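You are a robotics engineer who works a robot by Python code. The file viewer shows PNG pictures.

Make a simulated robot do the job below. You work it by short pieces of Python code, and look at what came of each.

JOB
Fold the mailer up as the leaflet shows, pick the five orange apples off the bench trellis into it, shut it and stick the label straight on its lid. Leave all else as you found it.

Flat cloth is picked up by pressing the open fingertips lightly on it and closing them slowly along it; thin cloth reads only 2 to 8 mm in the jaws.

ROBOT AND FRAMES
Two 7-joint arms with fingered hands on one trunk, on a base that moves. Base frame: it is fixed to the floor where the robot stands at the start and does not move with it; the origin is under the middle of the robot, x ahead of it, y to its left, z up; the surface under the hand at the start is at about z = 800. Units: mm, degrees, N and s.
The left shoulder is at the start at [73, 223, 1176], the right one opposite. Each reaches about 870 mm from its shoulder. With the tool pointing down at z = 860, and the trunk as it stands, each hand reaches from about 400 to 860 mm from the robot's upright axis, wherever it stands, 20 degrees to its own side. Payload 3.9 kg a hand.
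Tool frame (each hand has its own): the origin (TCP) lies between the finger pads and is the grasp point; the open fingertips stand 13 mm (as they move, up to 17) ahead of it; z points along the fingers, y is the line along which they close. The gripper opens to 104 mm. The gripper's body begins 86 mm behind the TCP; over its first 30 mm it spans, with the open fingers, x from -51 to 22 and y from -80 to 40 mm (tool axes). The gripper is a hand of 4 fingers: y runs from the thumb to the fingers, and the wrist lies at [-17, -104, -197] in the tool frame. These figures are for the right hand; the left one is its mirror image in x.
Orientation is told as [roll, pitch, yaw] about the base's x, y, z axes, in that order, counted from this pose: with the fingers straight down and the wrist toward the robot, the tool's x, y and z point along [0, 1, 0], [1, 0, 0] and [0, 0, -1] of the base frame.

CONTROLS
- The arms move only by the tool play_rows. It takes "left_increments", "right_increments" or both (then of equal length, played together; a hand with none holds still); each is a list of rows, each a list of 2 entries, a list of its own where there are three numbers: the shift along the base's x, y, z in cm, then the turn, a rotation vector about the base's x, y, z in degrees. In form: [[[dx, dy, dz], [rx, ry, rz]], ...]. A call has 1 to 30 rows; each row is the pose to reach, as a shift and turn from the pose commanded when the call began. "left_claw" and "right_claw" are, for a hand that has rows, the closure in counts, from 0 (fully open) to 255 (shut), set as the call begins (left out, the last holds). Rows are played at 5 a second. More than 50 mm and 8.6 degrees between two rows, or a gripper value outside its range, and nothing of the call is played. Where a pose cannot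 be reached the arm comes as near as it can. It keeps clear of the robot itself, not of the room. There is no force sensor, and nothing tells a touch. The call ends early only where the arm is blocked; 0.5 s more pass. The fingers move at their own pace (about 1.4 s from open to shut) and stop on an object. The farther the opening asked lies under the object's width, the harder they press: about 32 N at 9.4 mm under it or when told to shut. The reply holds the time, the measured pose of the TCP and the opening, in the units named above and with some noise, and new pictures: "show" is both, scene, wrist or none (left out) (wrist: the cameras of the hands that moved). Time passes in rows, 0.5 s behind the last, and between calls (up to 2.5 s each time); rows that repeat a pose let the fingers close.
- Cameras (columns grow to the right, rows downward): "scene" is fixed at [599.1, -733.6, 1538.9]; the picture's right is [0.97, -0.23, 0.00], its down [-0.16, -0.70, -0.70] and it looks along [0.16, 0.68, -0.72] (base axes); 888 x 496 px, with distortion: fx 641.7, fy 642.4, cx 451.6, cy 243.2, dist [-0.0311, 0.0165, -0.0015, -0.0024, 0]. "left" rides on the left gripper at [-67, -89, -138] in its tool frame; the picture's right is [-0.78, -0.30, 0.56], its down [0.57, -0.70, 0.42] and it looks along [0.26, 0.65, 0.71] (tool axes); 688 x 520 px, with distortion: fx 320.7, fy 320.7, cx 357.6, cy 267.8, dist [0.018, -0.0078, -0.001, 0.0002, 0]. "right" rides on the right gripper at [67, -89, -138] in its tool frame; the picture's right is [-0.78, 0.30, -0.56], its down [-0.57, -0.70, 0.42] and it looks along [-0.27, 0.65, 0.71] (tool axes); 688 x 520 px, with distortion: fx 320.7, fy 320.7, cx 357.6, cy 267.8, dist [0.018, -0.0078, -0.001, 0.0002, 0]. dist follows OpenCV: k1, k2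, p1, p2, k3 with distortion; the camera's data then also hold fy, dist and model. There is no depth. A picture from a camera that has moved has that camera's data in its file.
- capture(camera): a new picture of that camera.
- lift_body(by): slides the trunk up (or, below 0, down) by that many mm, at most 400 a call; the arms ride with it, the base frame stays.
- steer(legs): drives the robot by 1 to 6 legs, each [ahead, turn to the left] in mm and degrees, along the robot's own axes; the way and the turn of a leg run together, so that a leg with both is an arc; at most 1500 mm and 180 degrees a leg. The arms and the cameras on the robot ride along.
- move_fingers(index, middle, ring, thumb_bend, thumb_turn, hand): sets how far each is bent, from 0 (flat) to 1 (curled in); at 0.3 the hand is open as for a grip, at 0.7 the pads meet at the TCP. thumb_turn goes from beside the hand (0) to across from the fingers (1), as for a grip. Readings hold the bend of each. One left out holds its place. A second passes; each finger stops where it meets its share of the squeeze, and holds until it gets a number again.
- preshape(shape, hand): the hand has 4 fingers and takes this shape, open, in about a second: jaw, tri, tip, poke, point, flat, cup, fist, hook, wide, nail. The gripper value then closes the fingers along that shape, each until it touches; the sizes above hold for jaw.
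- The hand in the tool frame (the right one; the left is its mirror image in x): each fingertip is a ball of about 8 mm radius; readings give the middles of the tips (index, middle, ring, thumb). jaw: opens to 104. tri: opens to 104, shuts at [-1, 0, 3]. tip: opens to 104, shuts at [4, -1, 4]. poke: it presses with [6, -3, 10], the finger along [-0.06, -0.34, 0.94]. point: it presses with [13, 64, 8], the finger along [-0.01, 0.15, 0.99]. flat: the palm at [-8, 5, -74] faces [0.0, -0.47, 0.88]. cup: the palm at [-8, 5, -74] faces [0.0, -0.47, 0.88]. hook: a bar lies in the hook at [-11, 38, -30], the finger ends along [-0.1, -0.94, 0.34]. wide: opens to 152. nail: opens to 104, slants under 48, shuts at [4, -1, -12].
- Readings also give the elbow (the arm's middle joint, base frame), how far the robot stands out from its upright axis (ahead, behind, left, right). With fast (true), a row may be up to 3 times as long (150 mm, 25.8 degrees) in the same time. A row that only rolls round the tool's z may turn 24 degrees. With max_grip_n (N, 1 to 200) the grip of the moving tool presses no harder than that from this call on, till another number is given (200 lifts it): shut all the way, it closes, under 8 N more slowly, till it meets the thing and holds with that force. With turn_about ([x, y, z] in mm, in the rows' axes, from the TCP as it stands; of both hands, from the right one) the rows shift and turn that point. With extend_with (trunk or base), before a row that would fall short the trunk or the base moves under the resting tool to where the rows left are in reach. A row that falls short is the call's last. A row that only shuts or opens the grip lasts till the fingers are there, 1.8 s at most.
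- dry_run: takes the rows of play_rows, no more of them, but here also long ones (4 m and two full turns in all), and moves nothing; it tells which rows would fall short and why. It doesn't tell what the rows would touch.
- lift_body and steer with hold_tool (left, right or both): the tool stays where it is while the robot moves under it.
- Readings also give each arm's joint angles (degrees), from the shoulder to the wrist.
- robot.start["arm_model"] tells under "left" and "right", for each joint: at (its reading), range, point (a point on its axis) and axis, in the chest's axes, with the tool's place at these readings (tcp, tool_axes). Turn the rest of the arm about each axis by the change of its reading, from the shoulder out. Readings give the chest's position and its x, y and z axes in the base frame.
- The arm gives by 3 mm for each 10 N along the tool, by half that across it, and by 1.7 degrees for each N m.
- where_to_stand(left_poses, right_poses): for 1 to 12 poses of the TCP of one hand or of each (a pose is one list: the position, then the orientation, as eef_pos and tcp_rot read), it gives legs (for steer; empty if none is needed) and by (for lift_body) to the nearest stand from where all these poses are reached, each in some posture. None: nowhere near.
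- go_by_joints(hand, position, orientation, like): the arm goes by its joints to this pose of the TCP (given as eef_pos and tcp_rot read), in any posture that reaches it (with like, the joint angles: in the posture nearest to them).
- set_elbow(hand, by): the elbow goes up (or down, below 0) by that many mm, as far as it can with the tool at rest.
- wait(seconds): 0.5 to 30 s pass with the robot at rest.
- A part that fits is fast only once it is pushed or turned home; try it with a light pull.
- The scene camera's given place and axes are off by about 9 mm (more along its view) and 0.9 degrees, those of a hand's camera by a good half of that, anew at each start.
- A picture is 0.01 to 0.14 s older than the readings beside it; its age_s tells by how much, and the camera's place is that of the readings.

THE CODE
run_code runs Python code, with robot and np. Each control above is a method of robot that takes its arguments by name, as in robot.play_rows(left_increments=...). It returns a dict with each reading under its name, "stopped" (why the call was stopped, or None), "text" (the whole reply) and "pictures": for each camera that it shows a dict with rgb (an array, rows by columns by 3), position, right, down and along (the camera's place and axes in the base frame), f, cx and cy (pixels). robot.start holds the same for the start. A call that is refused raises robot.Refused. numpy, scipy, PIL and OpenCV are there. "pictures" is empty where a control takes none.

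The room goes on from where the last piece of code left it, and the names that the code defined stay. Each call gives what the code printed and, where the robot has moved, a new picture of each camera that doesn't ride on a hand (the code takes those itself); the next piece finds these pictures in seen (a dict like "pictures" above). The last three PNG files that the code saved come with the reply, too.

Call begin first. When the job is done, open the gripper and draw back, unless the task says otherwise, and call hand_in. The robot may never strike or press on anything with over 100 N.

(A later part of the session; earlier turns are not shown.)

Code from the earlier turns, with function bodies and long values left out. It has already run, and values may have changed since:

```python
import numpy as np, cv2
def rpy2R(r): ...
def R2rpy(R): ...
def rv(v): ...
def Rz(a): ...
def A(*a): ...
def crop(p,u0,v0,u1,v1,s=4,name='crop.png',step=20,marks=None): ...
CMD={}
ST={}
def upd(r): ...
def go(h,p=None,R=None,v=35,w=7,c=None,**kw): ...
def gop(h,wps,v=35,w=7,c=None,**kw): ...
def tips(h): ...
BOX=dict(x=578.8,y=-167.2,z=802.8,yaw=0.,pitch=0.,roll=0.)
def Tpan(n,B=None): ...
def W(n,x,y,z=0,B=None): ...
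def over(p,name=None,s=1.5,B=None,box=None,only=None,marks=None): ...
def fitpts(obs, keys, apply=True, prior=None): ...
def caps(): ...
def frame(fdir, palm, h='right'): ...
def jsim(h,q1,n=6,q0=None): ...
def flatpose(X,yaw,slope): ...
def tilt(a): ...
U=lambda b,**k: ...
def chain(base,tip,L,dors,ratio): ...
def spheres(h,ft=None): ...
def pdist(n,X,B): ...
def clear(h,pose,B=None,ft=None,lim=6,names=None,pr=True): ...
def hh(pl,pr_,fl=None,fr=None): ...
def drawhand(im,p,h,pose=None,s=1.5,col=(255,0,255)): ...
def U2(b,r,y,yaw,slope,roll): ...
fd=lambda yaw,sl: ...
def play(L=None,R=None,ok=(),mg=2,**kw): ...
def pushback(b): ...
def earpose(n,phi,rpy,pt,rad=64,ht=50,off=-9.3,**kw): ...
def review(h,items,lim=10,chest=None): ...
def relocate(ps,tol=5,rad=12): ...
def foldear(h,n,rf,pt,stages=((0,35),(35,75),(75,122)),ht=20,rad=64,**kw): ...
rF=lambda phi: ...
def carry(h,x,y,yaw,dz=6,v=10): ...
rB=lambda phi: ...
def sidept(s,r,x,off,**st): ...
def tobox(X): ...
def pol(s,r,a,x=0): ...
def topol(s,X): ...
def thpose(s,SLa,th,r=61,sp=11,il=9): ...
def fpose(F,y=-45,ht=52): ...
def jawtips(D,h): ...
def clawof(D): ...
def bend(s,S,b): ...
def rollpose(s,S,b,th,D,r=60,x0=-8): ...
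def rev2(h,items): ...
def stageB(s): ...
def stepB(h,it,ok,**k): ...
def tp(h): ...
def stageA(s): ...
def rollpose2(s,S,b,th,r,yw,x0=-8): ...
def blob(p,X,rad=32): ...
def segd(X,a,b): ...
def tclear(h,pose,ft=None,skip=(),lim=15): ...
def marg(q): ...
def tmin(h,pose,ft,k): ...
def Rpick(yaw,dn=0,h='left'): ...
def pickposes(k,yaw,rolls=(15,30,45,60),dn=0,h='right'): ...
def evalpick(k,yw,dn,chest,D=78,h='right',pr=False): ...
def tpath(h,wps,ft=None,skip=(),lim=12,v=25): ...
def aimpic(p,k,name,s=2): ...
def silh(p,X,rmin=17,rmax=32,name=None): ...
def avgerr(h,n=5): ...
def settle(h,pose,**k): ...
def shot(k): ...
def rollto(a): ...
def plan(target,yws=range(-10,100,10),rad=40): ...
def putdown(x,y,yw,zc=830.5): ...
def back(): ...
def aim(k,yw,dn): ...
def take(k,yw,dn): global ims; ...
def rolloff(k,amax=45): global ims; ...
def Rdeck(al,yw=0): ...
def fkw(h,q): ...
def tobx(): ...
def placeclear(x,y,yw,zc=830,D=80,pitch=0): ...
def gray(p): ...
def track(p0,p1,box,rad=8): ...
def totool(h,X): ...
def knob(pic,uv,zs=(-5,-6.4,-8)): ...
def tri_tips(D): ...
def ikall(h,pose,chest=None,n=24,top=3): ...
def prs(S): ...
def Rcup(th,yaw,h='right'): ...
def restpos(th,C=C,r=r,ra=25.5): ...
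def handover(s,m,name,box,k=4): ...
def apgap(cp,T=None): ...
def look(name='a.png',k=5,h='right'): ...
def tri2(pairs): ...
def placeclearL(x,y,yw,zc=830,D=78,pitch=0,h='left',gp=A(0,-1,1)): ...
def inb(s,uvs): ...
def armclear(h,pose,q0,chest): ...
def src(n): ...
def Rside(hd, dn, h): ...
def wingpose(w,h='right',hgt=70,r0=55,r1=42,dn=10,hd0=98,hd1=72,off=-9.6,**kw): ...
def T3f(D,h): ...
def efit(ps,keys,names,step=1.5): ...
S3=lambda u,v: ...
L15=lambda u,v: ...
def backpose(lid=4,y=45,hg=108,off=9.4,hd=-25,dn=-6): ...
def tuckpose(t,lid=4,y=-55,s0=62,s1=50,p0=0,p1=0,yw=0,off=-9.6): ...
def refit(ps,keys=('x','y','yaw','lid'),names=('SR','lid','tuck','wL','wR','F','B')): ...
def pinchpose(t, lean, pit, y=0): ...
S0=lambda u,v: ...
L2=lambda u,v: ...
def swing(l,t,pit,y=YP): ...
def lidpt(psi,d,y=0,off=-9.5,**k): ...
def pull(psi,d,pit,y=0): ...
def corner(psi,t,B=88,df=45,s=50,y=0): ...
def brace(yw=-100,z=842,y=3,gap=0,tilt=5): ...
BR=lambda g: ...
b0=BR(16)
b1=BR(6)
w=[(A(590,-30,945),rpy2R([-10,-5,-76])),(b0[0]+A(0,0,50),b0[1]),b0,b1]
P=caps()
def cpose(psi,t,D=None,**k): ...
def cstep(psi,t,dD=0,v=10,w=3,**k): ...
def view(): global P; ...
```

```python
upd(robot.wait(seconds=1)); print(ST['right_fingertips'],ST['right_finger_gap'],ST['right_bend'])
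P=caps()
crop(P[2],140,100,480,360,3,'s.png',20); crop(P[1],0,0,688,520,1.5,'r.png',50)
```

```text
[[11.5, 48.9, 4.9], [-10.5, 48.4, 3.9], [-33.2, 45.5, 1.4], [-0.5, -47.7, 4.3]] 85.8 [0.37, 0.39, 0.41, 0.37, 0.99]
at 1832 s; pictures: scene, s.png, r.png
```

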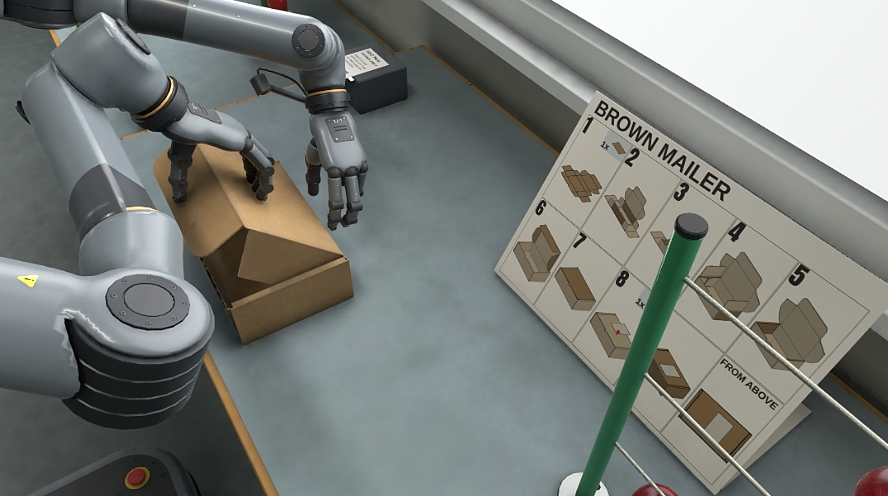

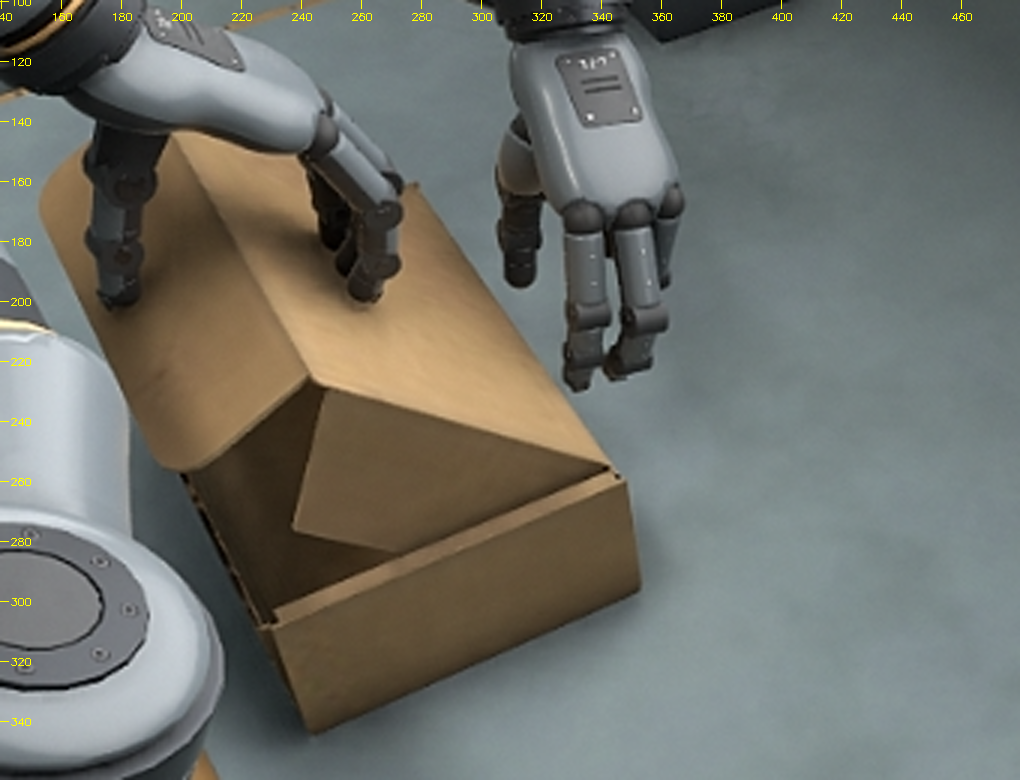

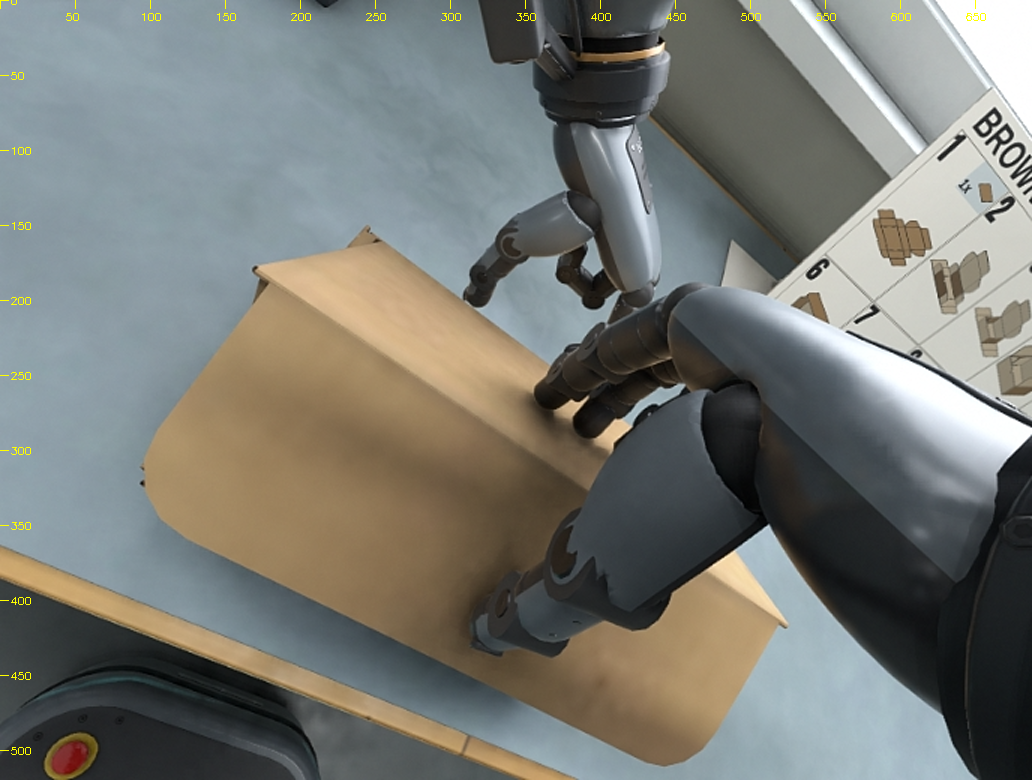

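```python
S1=lambda u,v:(u/3-.33+140,v/3-.33+100)
def fit2(o,keys): 
    fitpts(o,keys); print('psi',round(180-BOX['B']-BOX['lid'],1),'tuck tip',np.round(tobox(W('tuck',392,0,0)),1),'F top',np.round(tobox(W('F',-159.7,0,0)),1))
obs=[(P[2],'lid',(318.2,-114.8),S1(310,377)),(P[1],'lid',(318.2,114.8),L15(254,269)),(P[1],'lid',(318.2,-114.8),L15(787,626)),(P[2],'lid',(159.6,-114.8),S1(610,467)),(P[1],'lid',(159.6,114.8),L15(382,240)),
 (P[2],'SR',(-83,-126),S1(312,734)),(P[2],'SR',(83,-126),S1(640,588)),(P[2],'SR',(83,-204),S1(626,478)),(P[2],'SR',(-83,-204),S1(272,628)),(P[2],'tuck',(386,-104),S1(186,472)),(P[1],'tuck',(386,104),L15(145,482)),(P[1],'tuck',(386,-104),L15(690,760))]
fit2(obs,['x','y','yaw','B','lid','tuck'])
over(P[1],'r.png',1.5); over(P[2],'s.png',3,box=(140,100,480,360))
print(np.round([tobox(x) for x in tips('right')]).tolist(),np.round([tobox(x) for x in tips('left')]).tolist())
```

```text
fit {'x': 462.7, 'y': -186.0, 'yaw': -1.4, 'B': 91.8, 'lid': 42.7, 'tuck': 70.0} res [ 2.8  0.1  4.  -2.4 -1.1 -2.9 -1.5  0.2 -1.1  4.2 -0.8 -0.6  0.3 -0.6 -0.4 -0.6 -0.7 -1.3 -2.8 -1.6 -0.1  3.6 -4.6  0.1]
psi 45.4 tuck tip [-99.2  -0.  961.1] F top [-83.6   0.  880. ]
[[10.0, 10.0, 957.0], [10.0, -12.0, 958.0], [7.0, -35.0, 961.0], [-85.0, -0.0, 975.0]] [[98.0, -32.0, 862.0], [119.0, -30.0, 857.0], [150.0, 18.0, 909.0], [105.0, 52.0, 862.0]]
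at 1832 s; pictures: r.png, s.png
```

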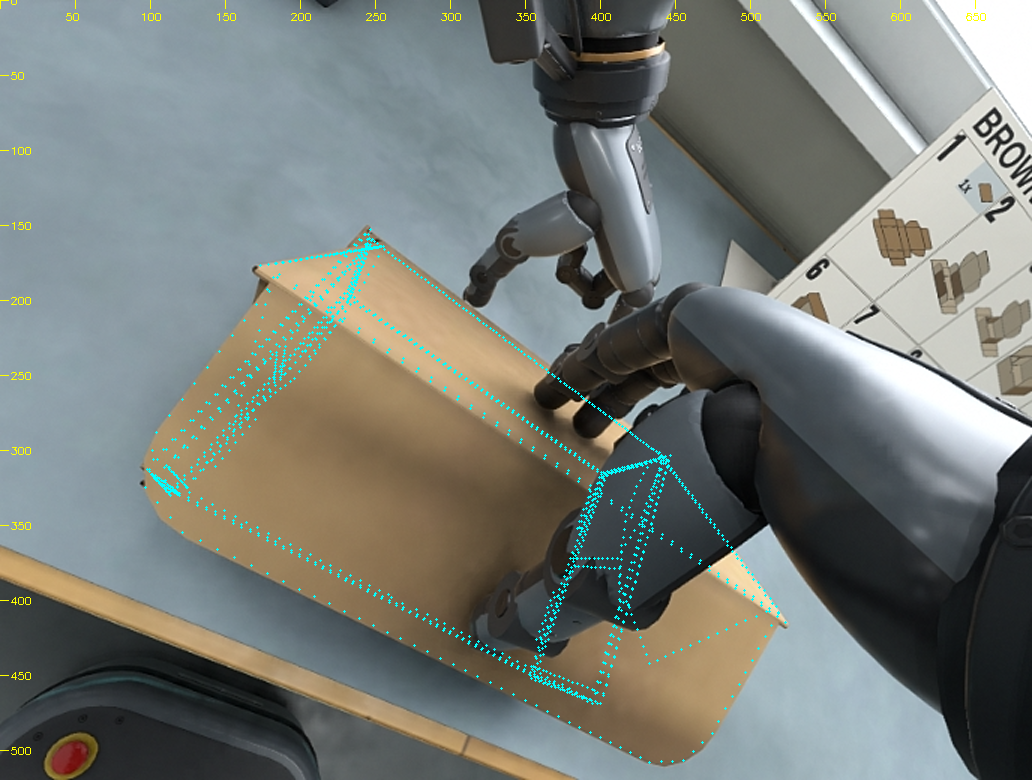

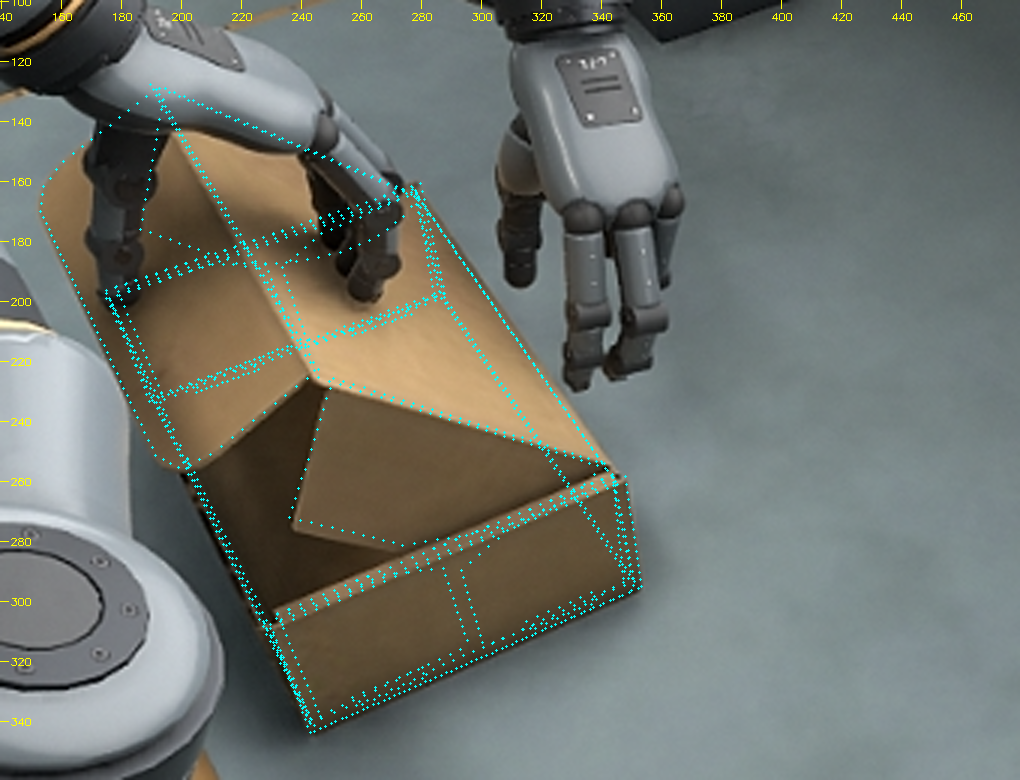

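```python
def contact():
    T=tips('right'); Rl,tl=Tpan('lid'); Rt,tt=Tpan('tuck')
    f=(T[:2].mean(0)-tl)@Rl; t=(T[3]-tt)@Rt
    print('finger df',round(318.2-f[0],1),'off',round(f[2]+1.4,1),'thumb s',round(t[0]-318.2,1),'off',round(t[2]+1.4,1))
contact()
BOX['B']=91; BOX['lid']=44.5
go('left',*BR(1),ok='all')
K=dict(df=55,s=52,B=90)
for psi,t in ((44,68),(43,76),(41,84),(38,92),(35,99),(31,100),(27,100),(23,100)):
    ps,D,stt=corner(psi,t,**K); B=dict(BOX); B.update(stt)
    print(psi,t,'D',round(D,1),clawof(D),np.round(tobox(ps[0])),np.round(R2rpy(ps[1]),1),'tip',np.round(tobox(W('tuck',392,0,0,B)),1),'thumb',np.round(tobox(ps[0]+ps[1]@jawtips(D,'right')[3])))
print(np.round(tobox(CMD['right'][0])))
```

```text
finger df 54.9 off -5.5 thumb s 54.7 off -5.4
  L p=[ 563.21 -174.13  863.3 ] rpy=[-14.3   1.1 -87.6] err=[-1.38  0.28 -0.29] aerr=0.4 gap=66.5 j=[64, 25, -66, 55, 109, -66, -54] elb=[326, 82, 1162] t=1833.1
44 68 D 99.5 51 [-34.   0. 971.] [ 0.  11.  -1.4] tip [-99.8  -0.  959. ] thumb [-84.   0. 979.]
43 76 D 96.2 59 [-35.  -0. 966.] [ 0.   6.1 -1.4] tip [-96.   -0.  946.9] thumb [-83.  -0. 969.]
41 84 D 92.4 68 [-36.  -0. 959.] [-0.   0.2 -1.4] tip [-91.6  -0.  932.8] thumb [-83.   0. 957.]
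38 92 D 88.2 78 [-38.  -0. 950.] [-0.  -6.6 -1.4] tip [-86.1   0.  917.2] thumb [-82.   0. 942.]
35 99 D 84.1 88 [-39.   0. 941.] [ -0.  -12.9  -1.4] tip [-79.9  -0.  904.1] thumb [-80.   0. 929.]
31 100 D 83.5 90 [-43.  -0. 932.] [  0.  -17.4  -1.4] tip [-80.   -0.  892.3] thumb [-82.  -0. 917.]
27 100 D 83.5 90 [-46.  -0. 924.] [  0.  -21.4  -1.4] tip [-80.5   0.  881. ] thumb [-84.  -0. 906.]
23 100 D 83.5 90 [-49.  -0. 915.] [  0.  -25.4  -1.4] tip [-80.2  -0.  869.7] thumb [-86.  -0. 894.]
[-36.  -2. 972.]
at 1833 s; pictures: scene
```

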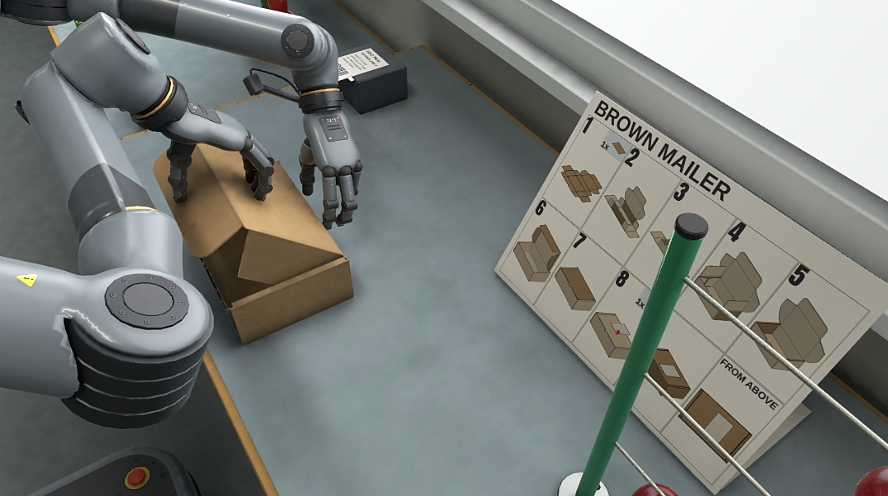

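```python
def cstep(psi,t,dD=-6,v=6,w=2.5,wt=0.8,dx=0,dz=0):
    ps,D,stt=corner(psi,t,y=-1,**K)
    go('right',ps[0]+A(dx,0,dz),ps[1],c=clawof(D+dD),v=v,w=w,ok='all'); upd(robot.wait(seconds=wt)); BOX.update(stt)
    print(psi,t,'D',round(D,1),np.round([tobox(x) for x in tips('right')]).tolist(), round(np.array(ST['right_fingertips'][0])[1]-np.array(ST['right_fingertips'][3])[1],1))
cstep(43,76); cstep(41,84)
view(); contact()
```

```text
R p=[ 425.41 -185.8   966.3 ] rpy=[-0.2  6.2 -1.3] err=[-2.34  0.35  0.34] aerr=0.3 gap=74.7 j=[52, 41, -73, 128, 30, -95, 92] elb=[280, -544, 1141] t=1834.0
43 76 D 96.2 [[6.0, 10.0, 956.0], [6.0, -11.0, 958.0], [2.0, -33.0, 962.0], [-81.0, -2.0, 968.0]] 87.5
  R p=[ 424.81 -185.69  958.6 ] rpy=[-0.1  0.5 -1.1] err=[-1.55  0.42 -0.06] aerr=0.4 gap=69.7 j=[51, 41, -77, 128, 21, -94, 95] elb=[275, -545, 1132] t=1835.9
41 84 D 92.4 [[6.0, 11.0, 952.0], [5.0, -11.0, 955.0], [0.0, -34.0, 958.0], [-81.0, -1.0, 957.0]] 86.5
finger df 53.0 off -5.5 thumb s 49.2 off -8.8
at 1837 s; pictures: scene, r.png, s.png
```

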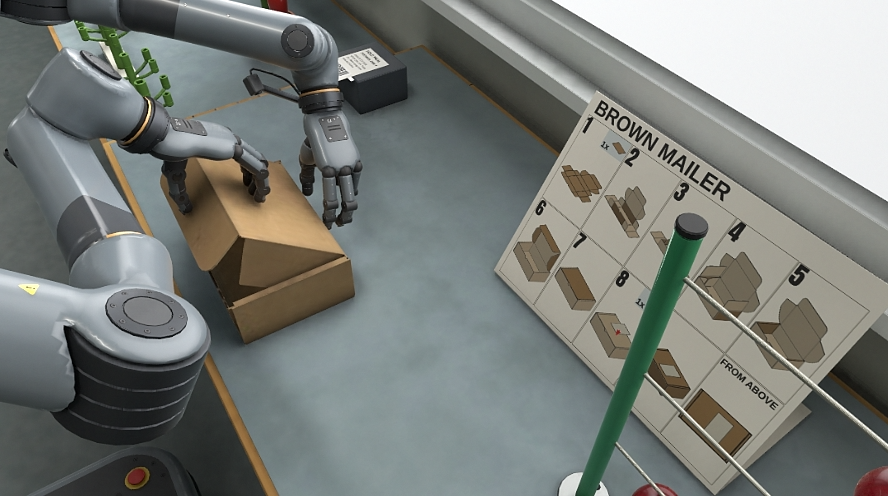

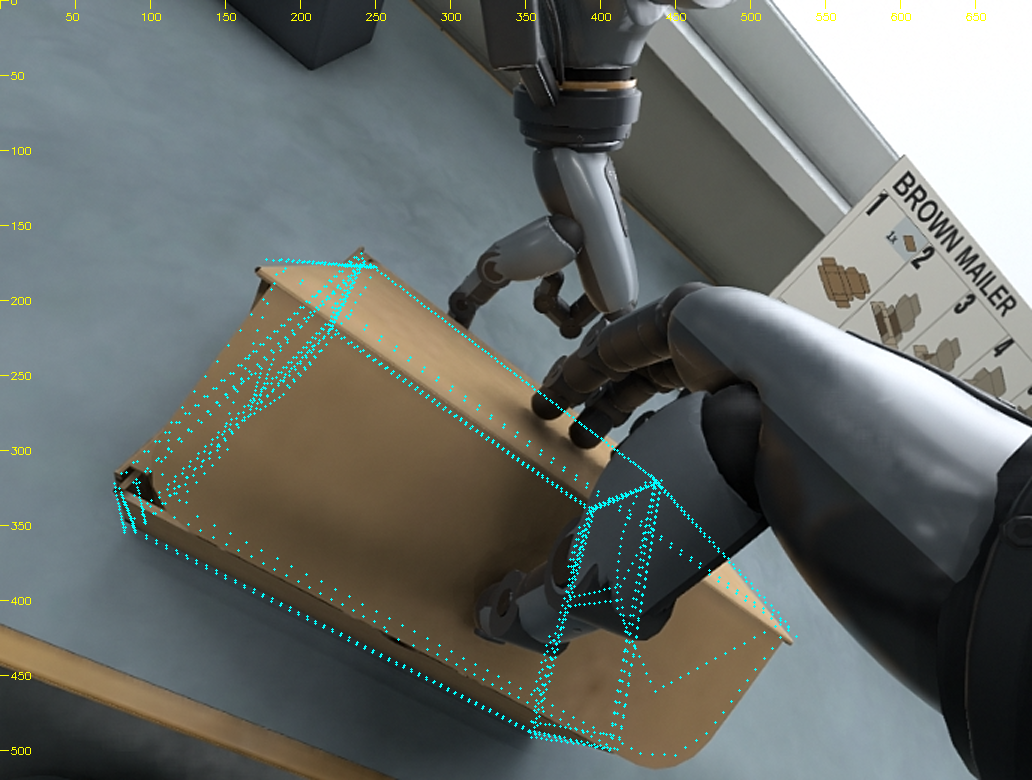

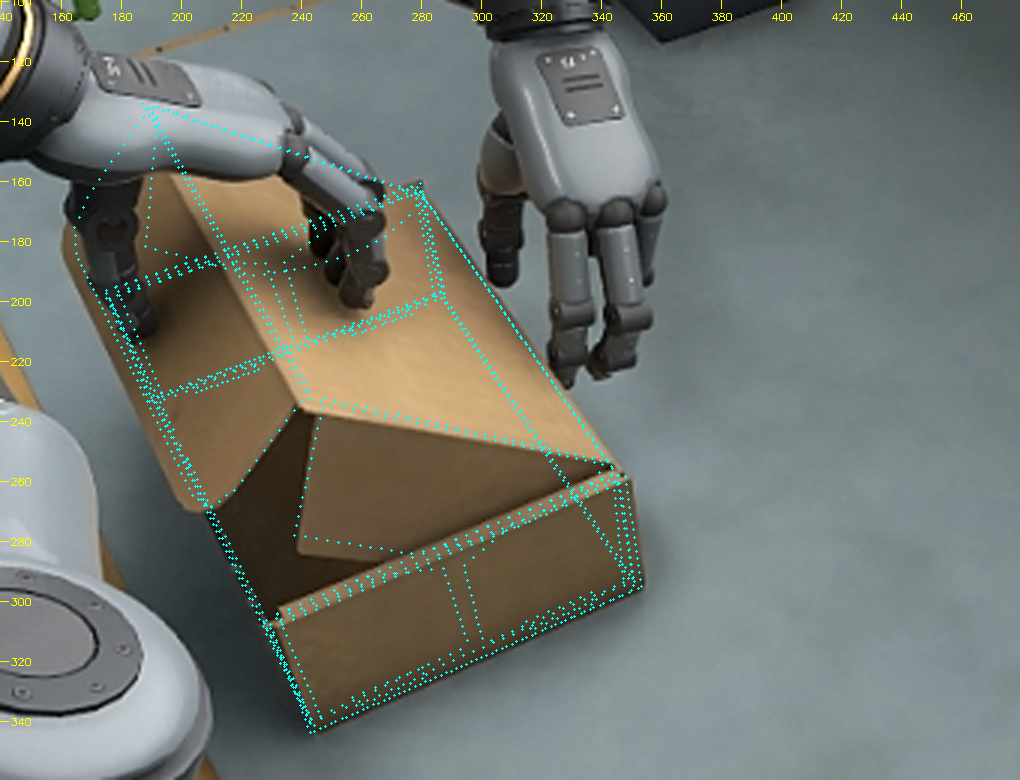

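```python
cstep(40,92,dD=-7); cstep(38,100,dD=-7)
view(); contact()
```

```text
R p=[ 424.79 -183.98  953.2 ] rpy=[ 0.1 -4.4 -1.2] err=[-2.23  2.15 -0.49] aerr=0.3 gap=69.2 j=[50, 41, -80, 129, 13, -94, 97] elb=[272, -545, 1128] t=1837.9
40 92 D 88.2 [[2.0, 12.0, 952.0], [2.0, -10.0, 952.0], [-2.0, -31.0, 954.0], [-78.0, 1.0, 948.0]] 79.6
  R p=[ 424.82 -184.21  947.4 ] rpy=[ -0.  -10.3  -1.2] err=[-2.2   1.93  0.32] aerr=0.2 gap=60.5 j=[50, 41, -85, 128, 4, -94, 100] elb=[269, -544, 1128] t=1839.7
38 100 D 83.5 [[0.0, 11.0, 950.0], [0.0, -10.0, 950.0], [0.0, -32.0, 953.0], [-77.0, 1.0, 937.0]] 78.6
finger df 51.5 off -5.3 thumb s 51.7 off -10.2
at 1840 s; pictures: scene, r.png, s.png
```

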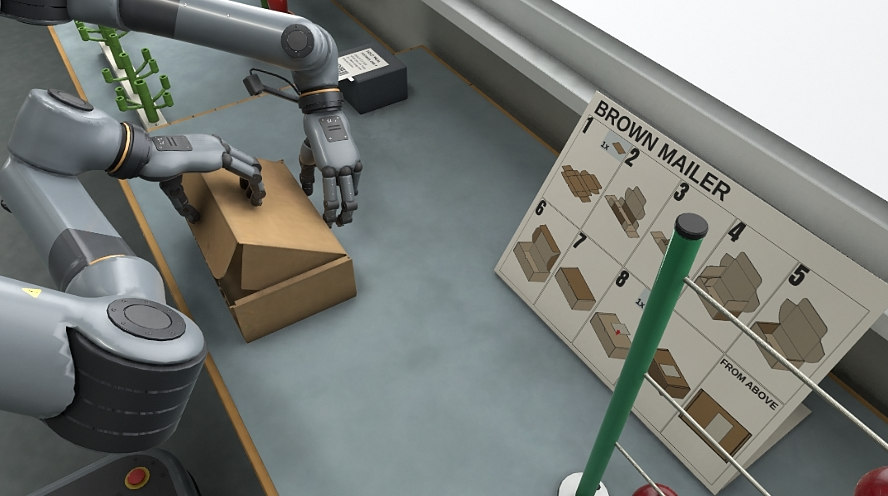

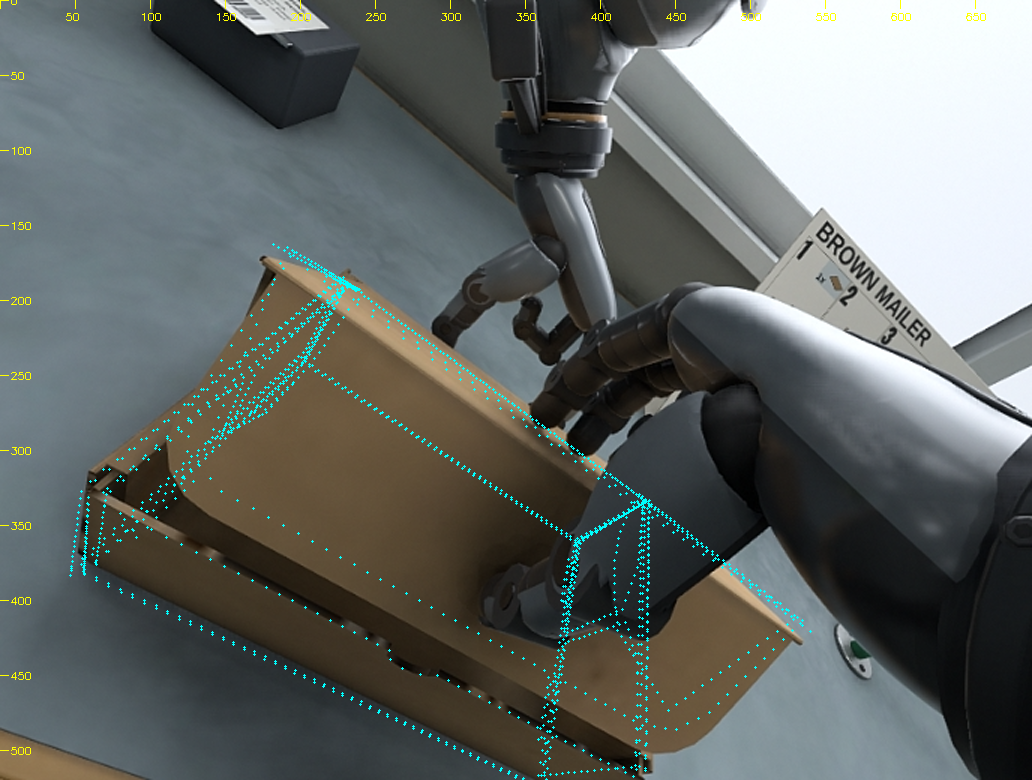

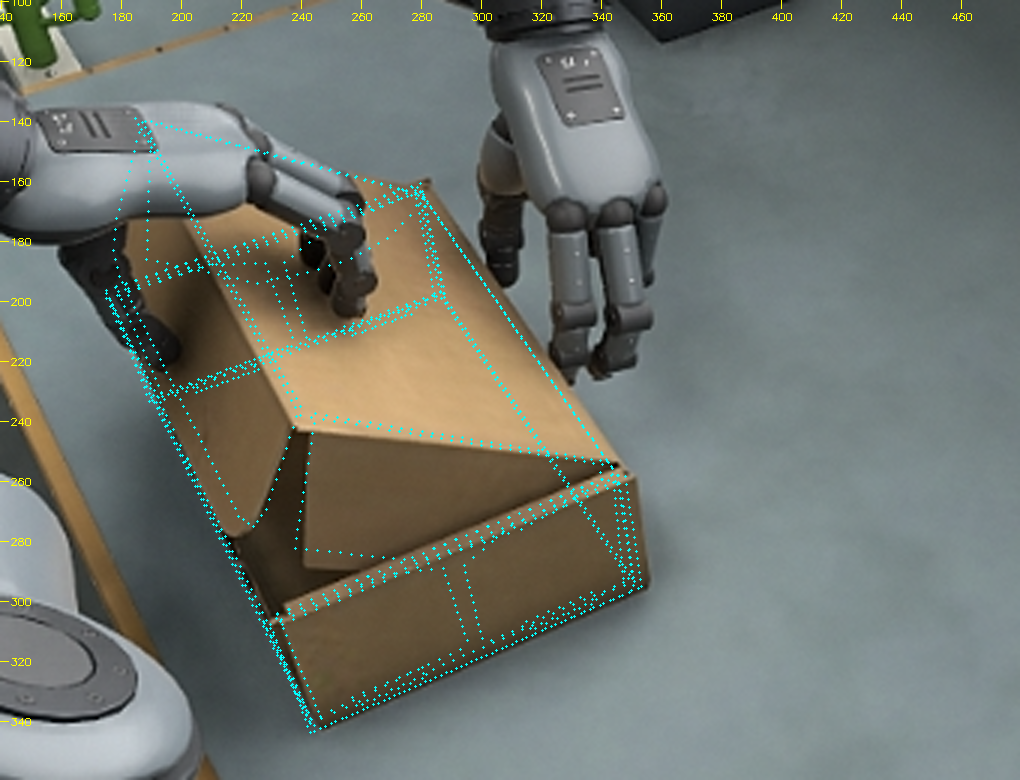

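```python
obs=[(P[2],'lid',(318.2,-114.8),S1(296,428)),(P[1],'lid',(318.2,114.8),L15(264,258)),(P[1],'lid',(318.2,-114.8),L15(801,642)),(P[2],'lid',(159.6,-114.8),S1(619,465)),
 (P[2],'SR',(-83,-126),S1(318,730)),(P[2],'SR',(83,-126),S1(649,585)),(P[2],'SR',(83,-204),S1(635,476)),(P[2],'SR',(-83,-204),S1(281,626)),(P[2],'tuck',(386,-104),S1(240,536)),(P[1],'tuck',(386,104),L15(172,478)),(P[1],'tuck',(386,-104),L15(685,748)),(P[1],'F',(-159.7,122.2),L15(91,488)),(P[1],'F',(-159.7,11),L15(390,650)),(P[1],'F',(-159.7,-11),L15(436,675))]
fit2(obs,['x','y','yaw','B','lid','tuck','F'])
over(P[1],'r.png',1.5); over(P[2],'s.png',3,box=(140,100,480,360)); contact()
```

```text
fit {'x': 466.4, 'y': -186.8, 'yaw': -1.4, 'B': 92.3, 'lid': 51.5, 'tuck': 93.1, 'F': 85.4} res [ 0.5 -1.   1.4  0.9  1.6 -1.7 -2.1  0.4  0.1 -0.  -0.1 -0.3 -0.6 -0.6 -0.6 -1.4 -1.3 -0.1 -2.  -3.6 -5.6  2.3  1.2  5.3  1.1 -1.   2.3 -1.2]
psi 36.3 tuck tip [-89.1   0.  911.3] F top [-86.4   0.  879.9]
finger df 51.1 off -8.1 thumb s 48.0 off -5.7
at 1840 s; pictures: r.png, s.png
```

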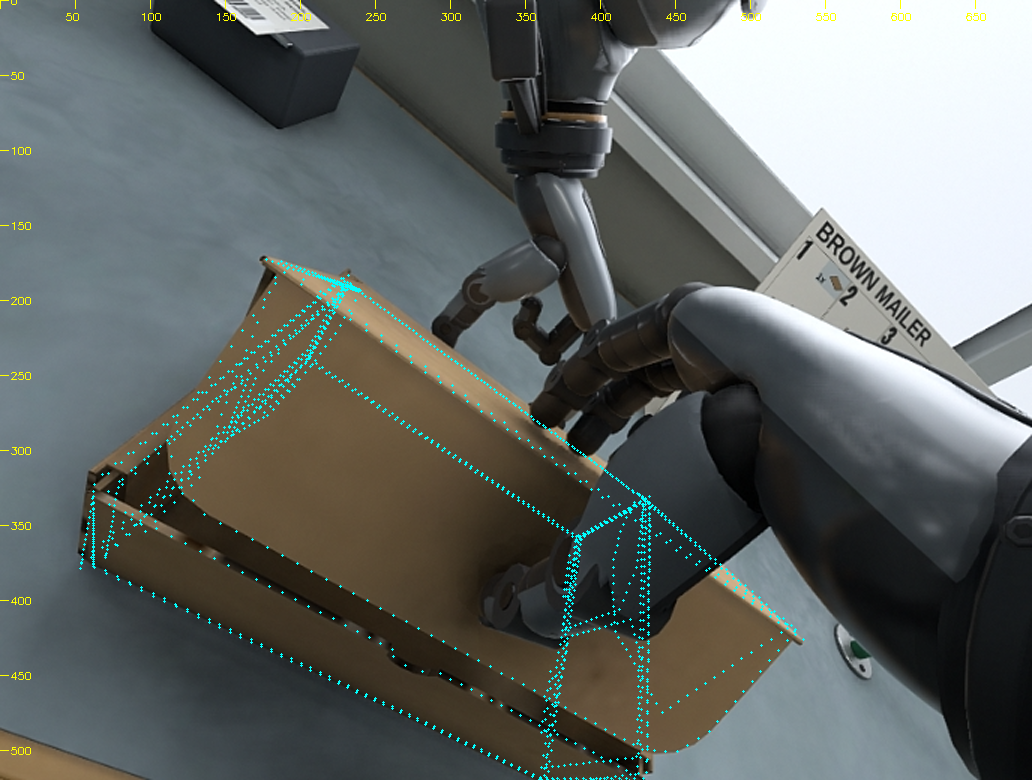

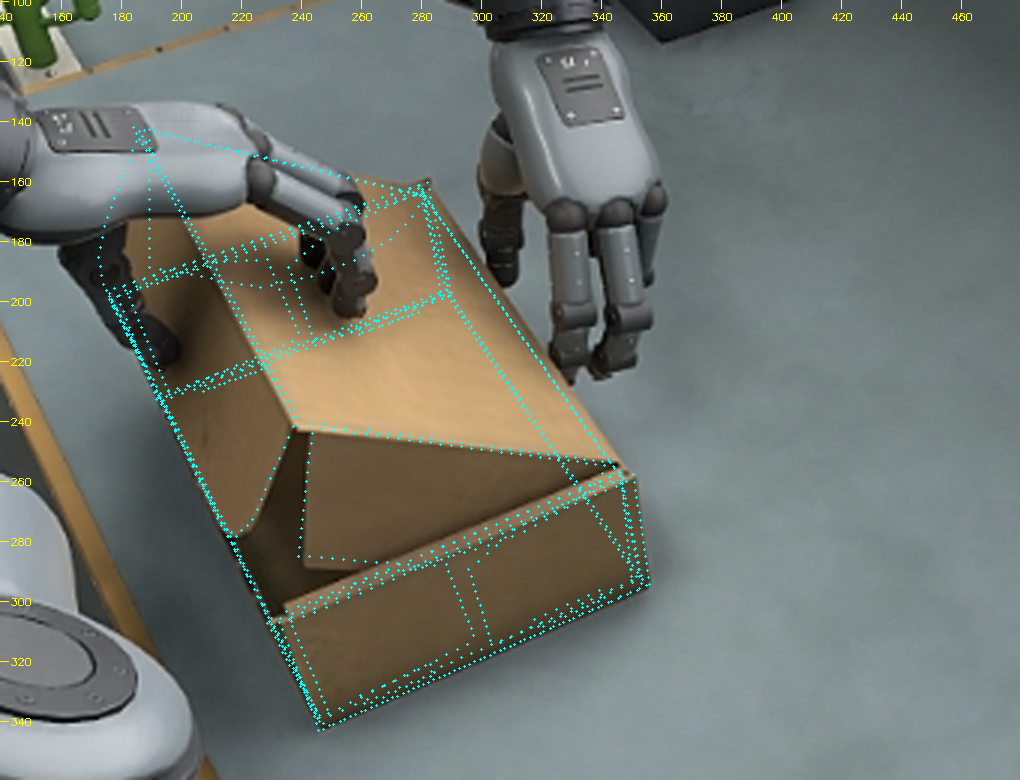

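```python
K=dict(df=51,s=48,B=92)
cur=[36.3,93.1,76.5]
def istep(psi,t,extra=0,dx=0,v=6,w=2.5,wt=0.8):
    a,Da,_=corner(cur[0],cur[1],**K); b,Db,stt=corner(psi,t,**K)
    dR=b[1]@a[1].T; p=CMD['right'][0]+(b[0]-a[0])+A(dx,0,0); Dn=cur[2]+(Db-Da)*1.08-extra
    go('right',p,dR@CMD['right'][1],c=clawof(Dn),v=v,w=w,ok='all')
    if wt: upd(robot.wait(seconds=wt))
    cur[:]=[psi,t,Dn]; BOX.update(stt)
    print(psi,t,'Dcmd',round(Dn,1),np.round([tobox(x) for x in tips('right')]).tolist(), round(np.array(ST['right_fingertips'][0])[1]-np.array(ST['right_fingertips'][3])[1],1))
istep(33,102,extra=1,dx=1)
view(); contact(); print(np.round(tobox(W('tuck',392,0,0)),1))
```

```text
R p=[ 424.81 -185.69  938.3 ] rpy=[  0.  -17.6  -1.1] err=[-2.27  0.42  0.63] aerr=0.5 gap=54.7 j=[49, 40, -90, 126, -7, -94, 104] elb=[269, -548, 1118] t=1841.8
33 102 Dcmd 70.3 [[-6.0, 10.0, 946.0], [-6.0, -11.0, 946.0], [-9.0, -32.0, 948.0], [-76.0, -0.0, 924.0]] 73.7
finger df 51.9 off -8.9 thumb s 47.2 off -5.1
[-79.8  -0.  897. ]
at 1843 s; pictures: scene, r.png, s.png
```

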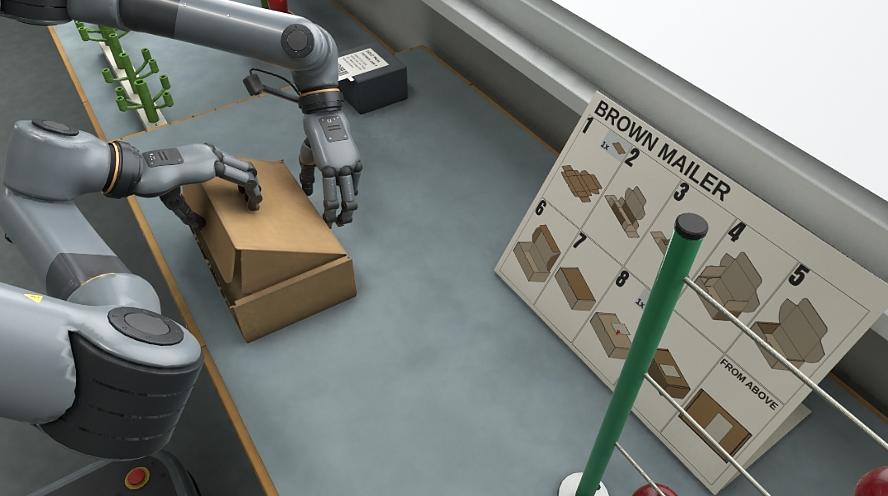

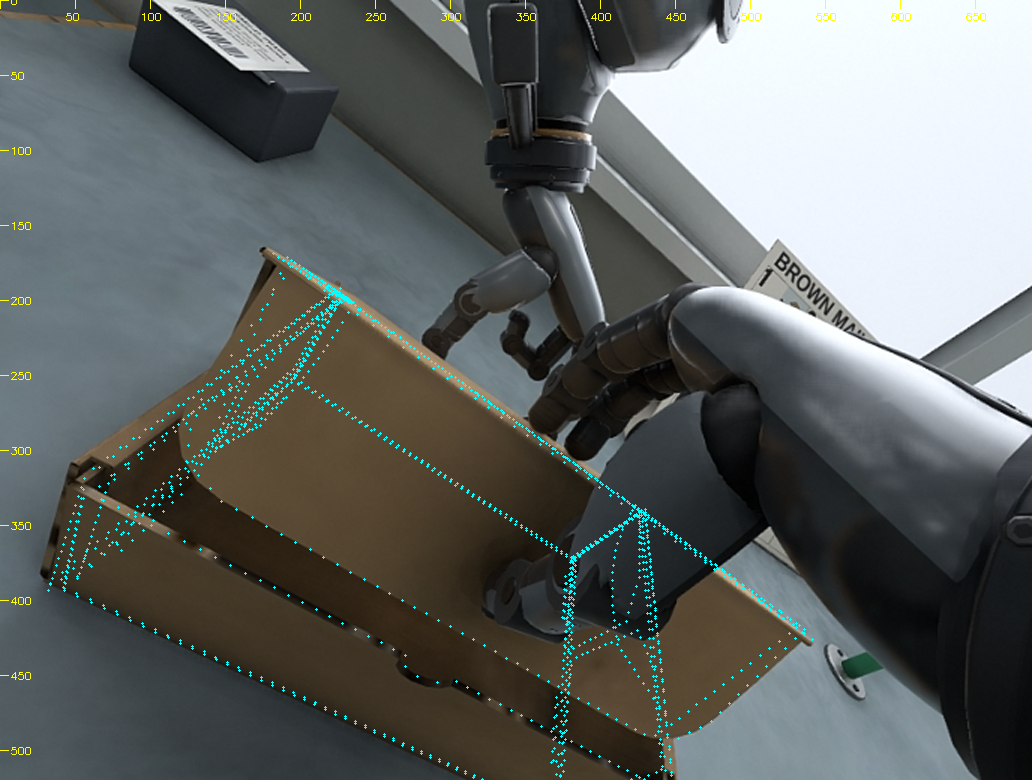

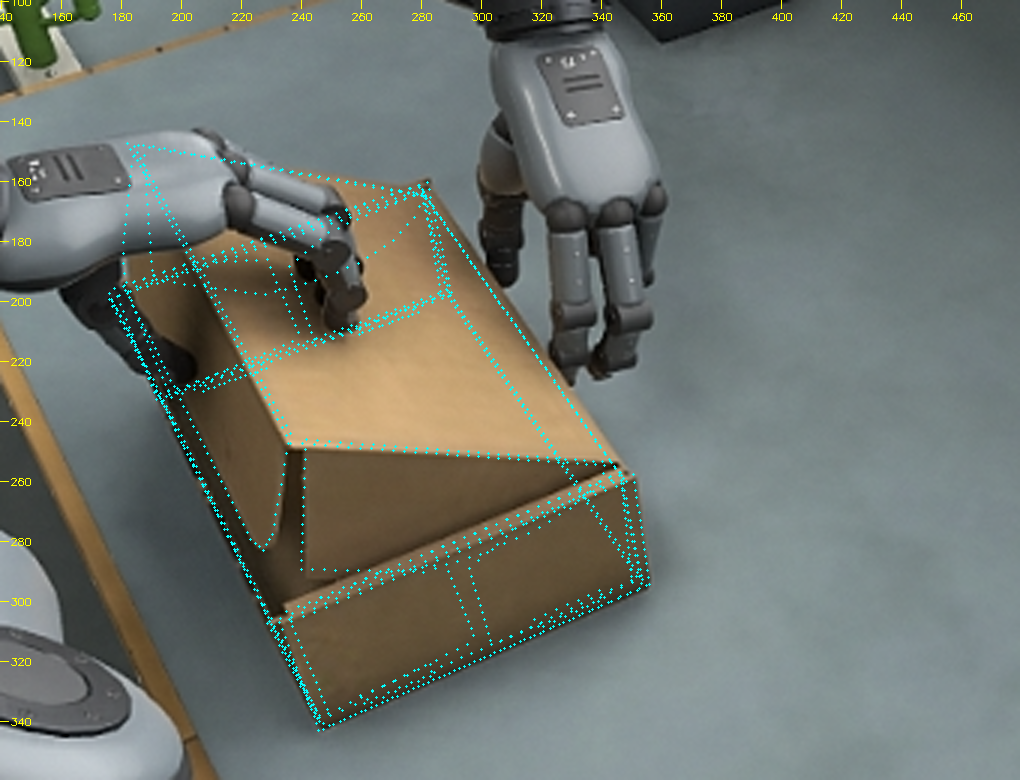

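```python
istep(29,102,wt=0); istep(25,102,wt=0)
view(); contact(); print(np.round(tobox(W('tuck',392,0,0)),1))
```

```text
R p=[ 420.99 -185.37  927.8 ] rpy=[ -0.  -21.8  -1. ] err=[-2.26  0.65 -1.18] aerr=0.4 gap=53.5 j=[48, 40, -94, 124, -14, -94, 106] elb=[264, -543, 1109] t=1843.5
29 102 Dcmd 70.3 [[-11.0, 11.0, 938.0], [-11.0, -11.0, 938.0], [-12.0, -32.0, 940.0], [-77.0, -0.0, 911.0]] 71.8
  R p=[ 417.8  -186.23  919.5 ] rpy=[ -0.1 -26.   -1.5] err=[-2.24 -0.29 -0.54] aerr=0.2 gap=53.5 j=[47, 38, -97, 122, -19, -96, 109] elb=[260, -536, 1106] t=1844.3
25 102 Dcmd 70.3 [[-15.0, 9.0, 932.0], [-15.0, -12.0, 932.0], [-17.0, -34.0, 934.0], [-79.0, 0.0, 901.0]] 71.3
finger df 52.0 off -7.5 thumb s 48.0 off -2.6
[-80.7  -0.  874.8]
at 1844 s; pictures: scene, r.png, s.png
```

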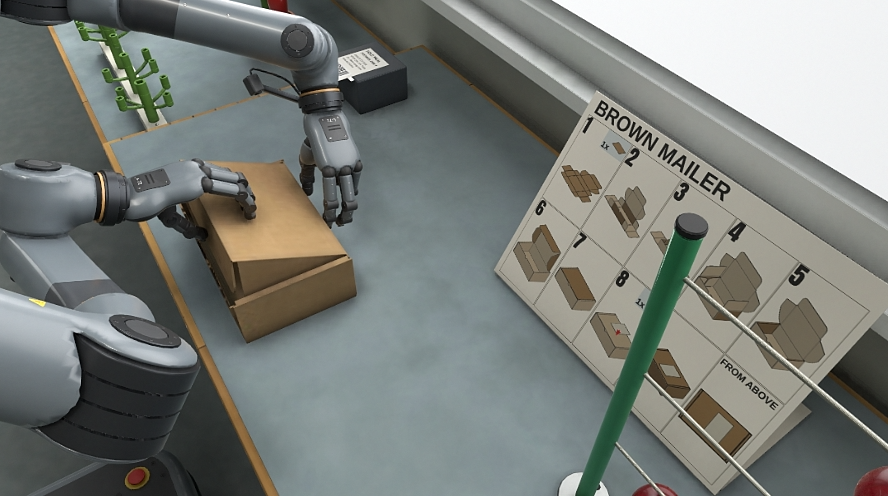

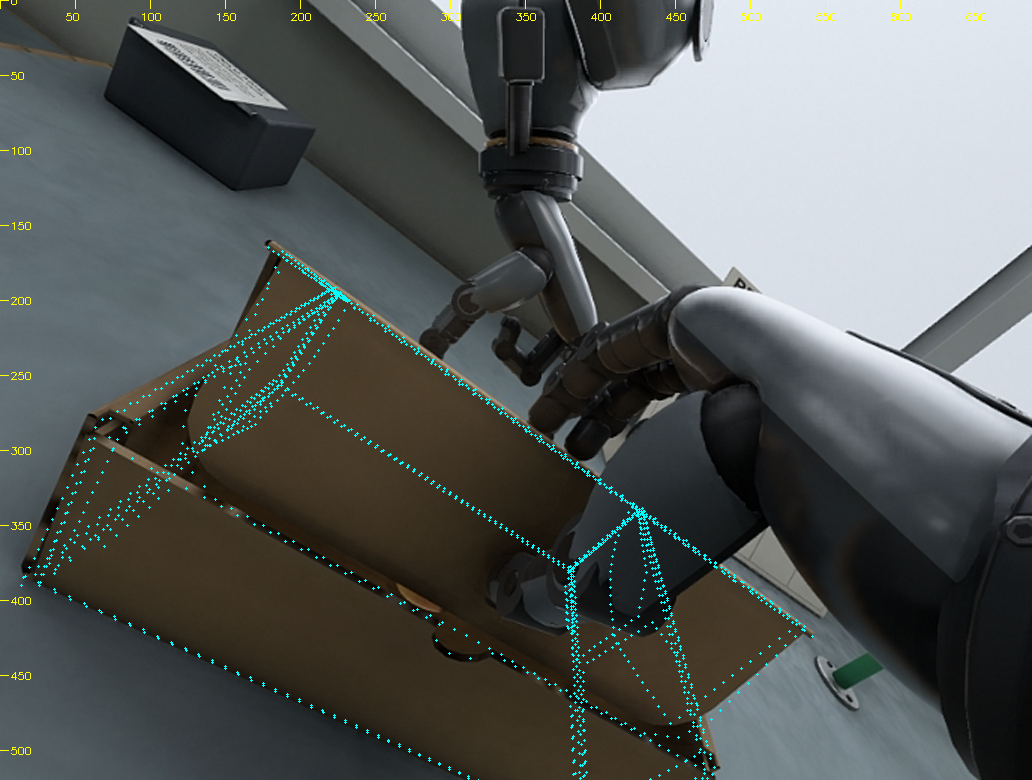

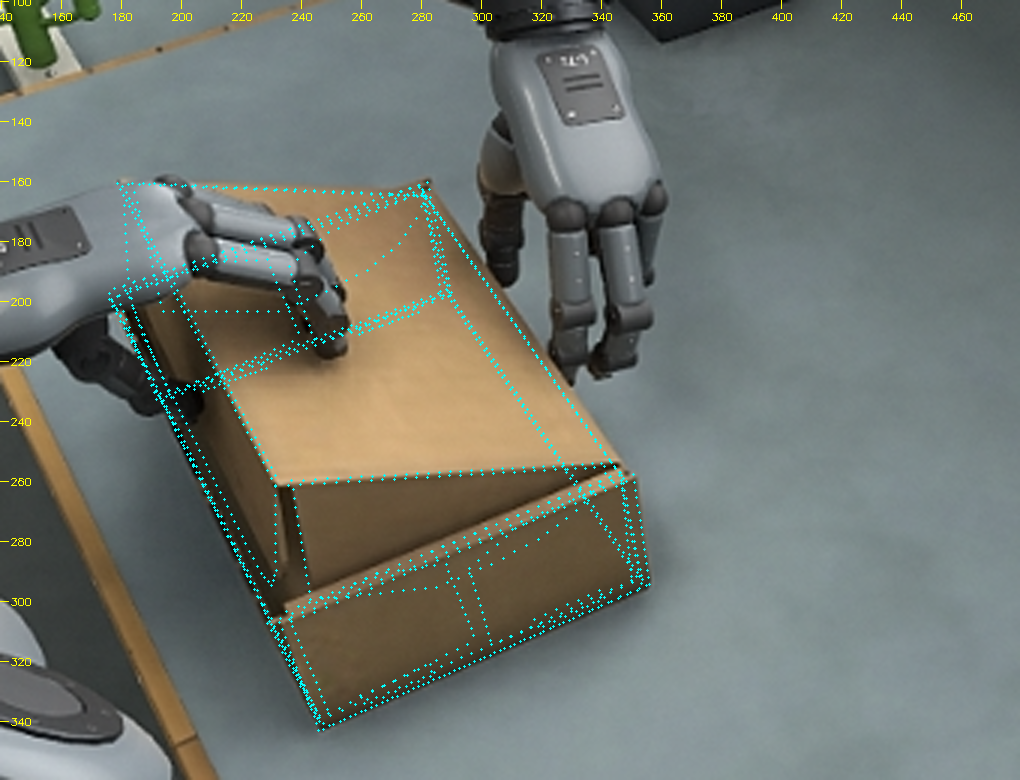

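```python
istep(22,102,wt=0)
ft=np.array(ST['right_fingertips'],float); FT=ft[:2].mean(0); p,R=CMD['right']; Fw=p+R@FT
ax=Rz(BOX['yaw'])@A(0,1,0)
def rotF(deg,d=(0,0,0)):
    p,R=CMD['right']; Fw=p+R@FT+Rz(BOX['yaw'])@A(*d); R2=rv(ax*deg)@R; return Fw-R2@FT,R2
ps=rotF(18,(0.5,0,-4)); print(R2rpy(ps[1]),np.round([tobox(ps[0]+ps[1]@t) for t in ft]))
go('right',*ps,v=6,w=3,ok='all')
BOX['tuck']=96; BOX['lid']=180-92-20
view(); contact()
```

```text
R p=[ 416.12 -185.3   913.5 ] rpy=[  0.1 -28.9  -1.5] err=[-1.92  0.6   0.3 ] aerr=0.1 gap=56.0 j=[47, 37, -99, 119, -24, -96, 111] elb=[258, -536, 1097] t=1845.1
22 102 Dcmd 70.3 [[-18.0, 11.0, 926.0], [-17.0, -11.0, 928.0], [-19.0, -33.0, 929.0], [-80.0, 1.0, 894.0]] 70.1
[  0.   -10.96  -1.4 ] [[-16.  10. 922.]
 [-15. -12. 923.]
 [-16. -33. 926.]
 [-85.   0. 910.]]
  R p=[ 415.94 -184.91  919.8 ] rpy=[ -0.2 -11.1  -1.2] err=[-0.09  0.93 -0.12] aerr=0.3 gap=52.8 j=[48, 40, -89, 126, -1, -92, 102] elb=[264, -546, 1115] t=1847.0
finger df 56.6 off -8.2 thumb s 26.0 off -7.0
at 1847 s; pictures: scene, r.png, s.png
```

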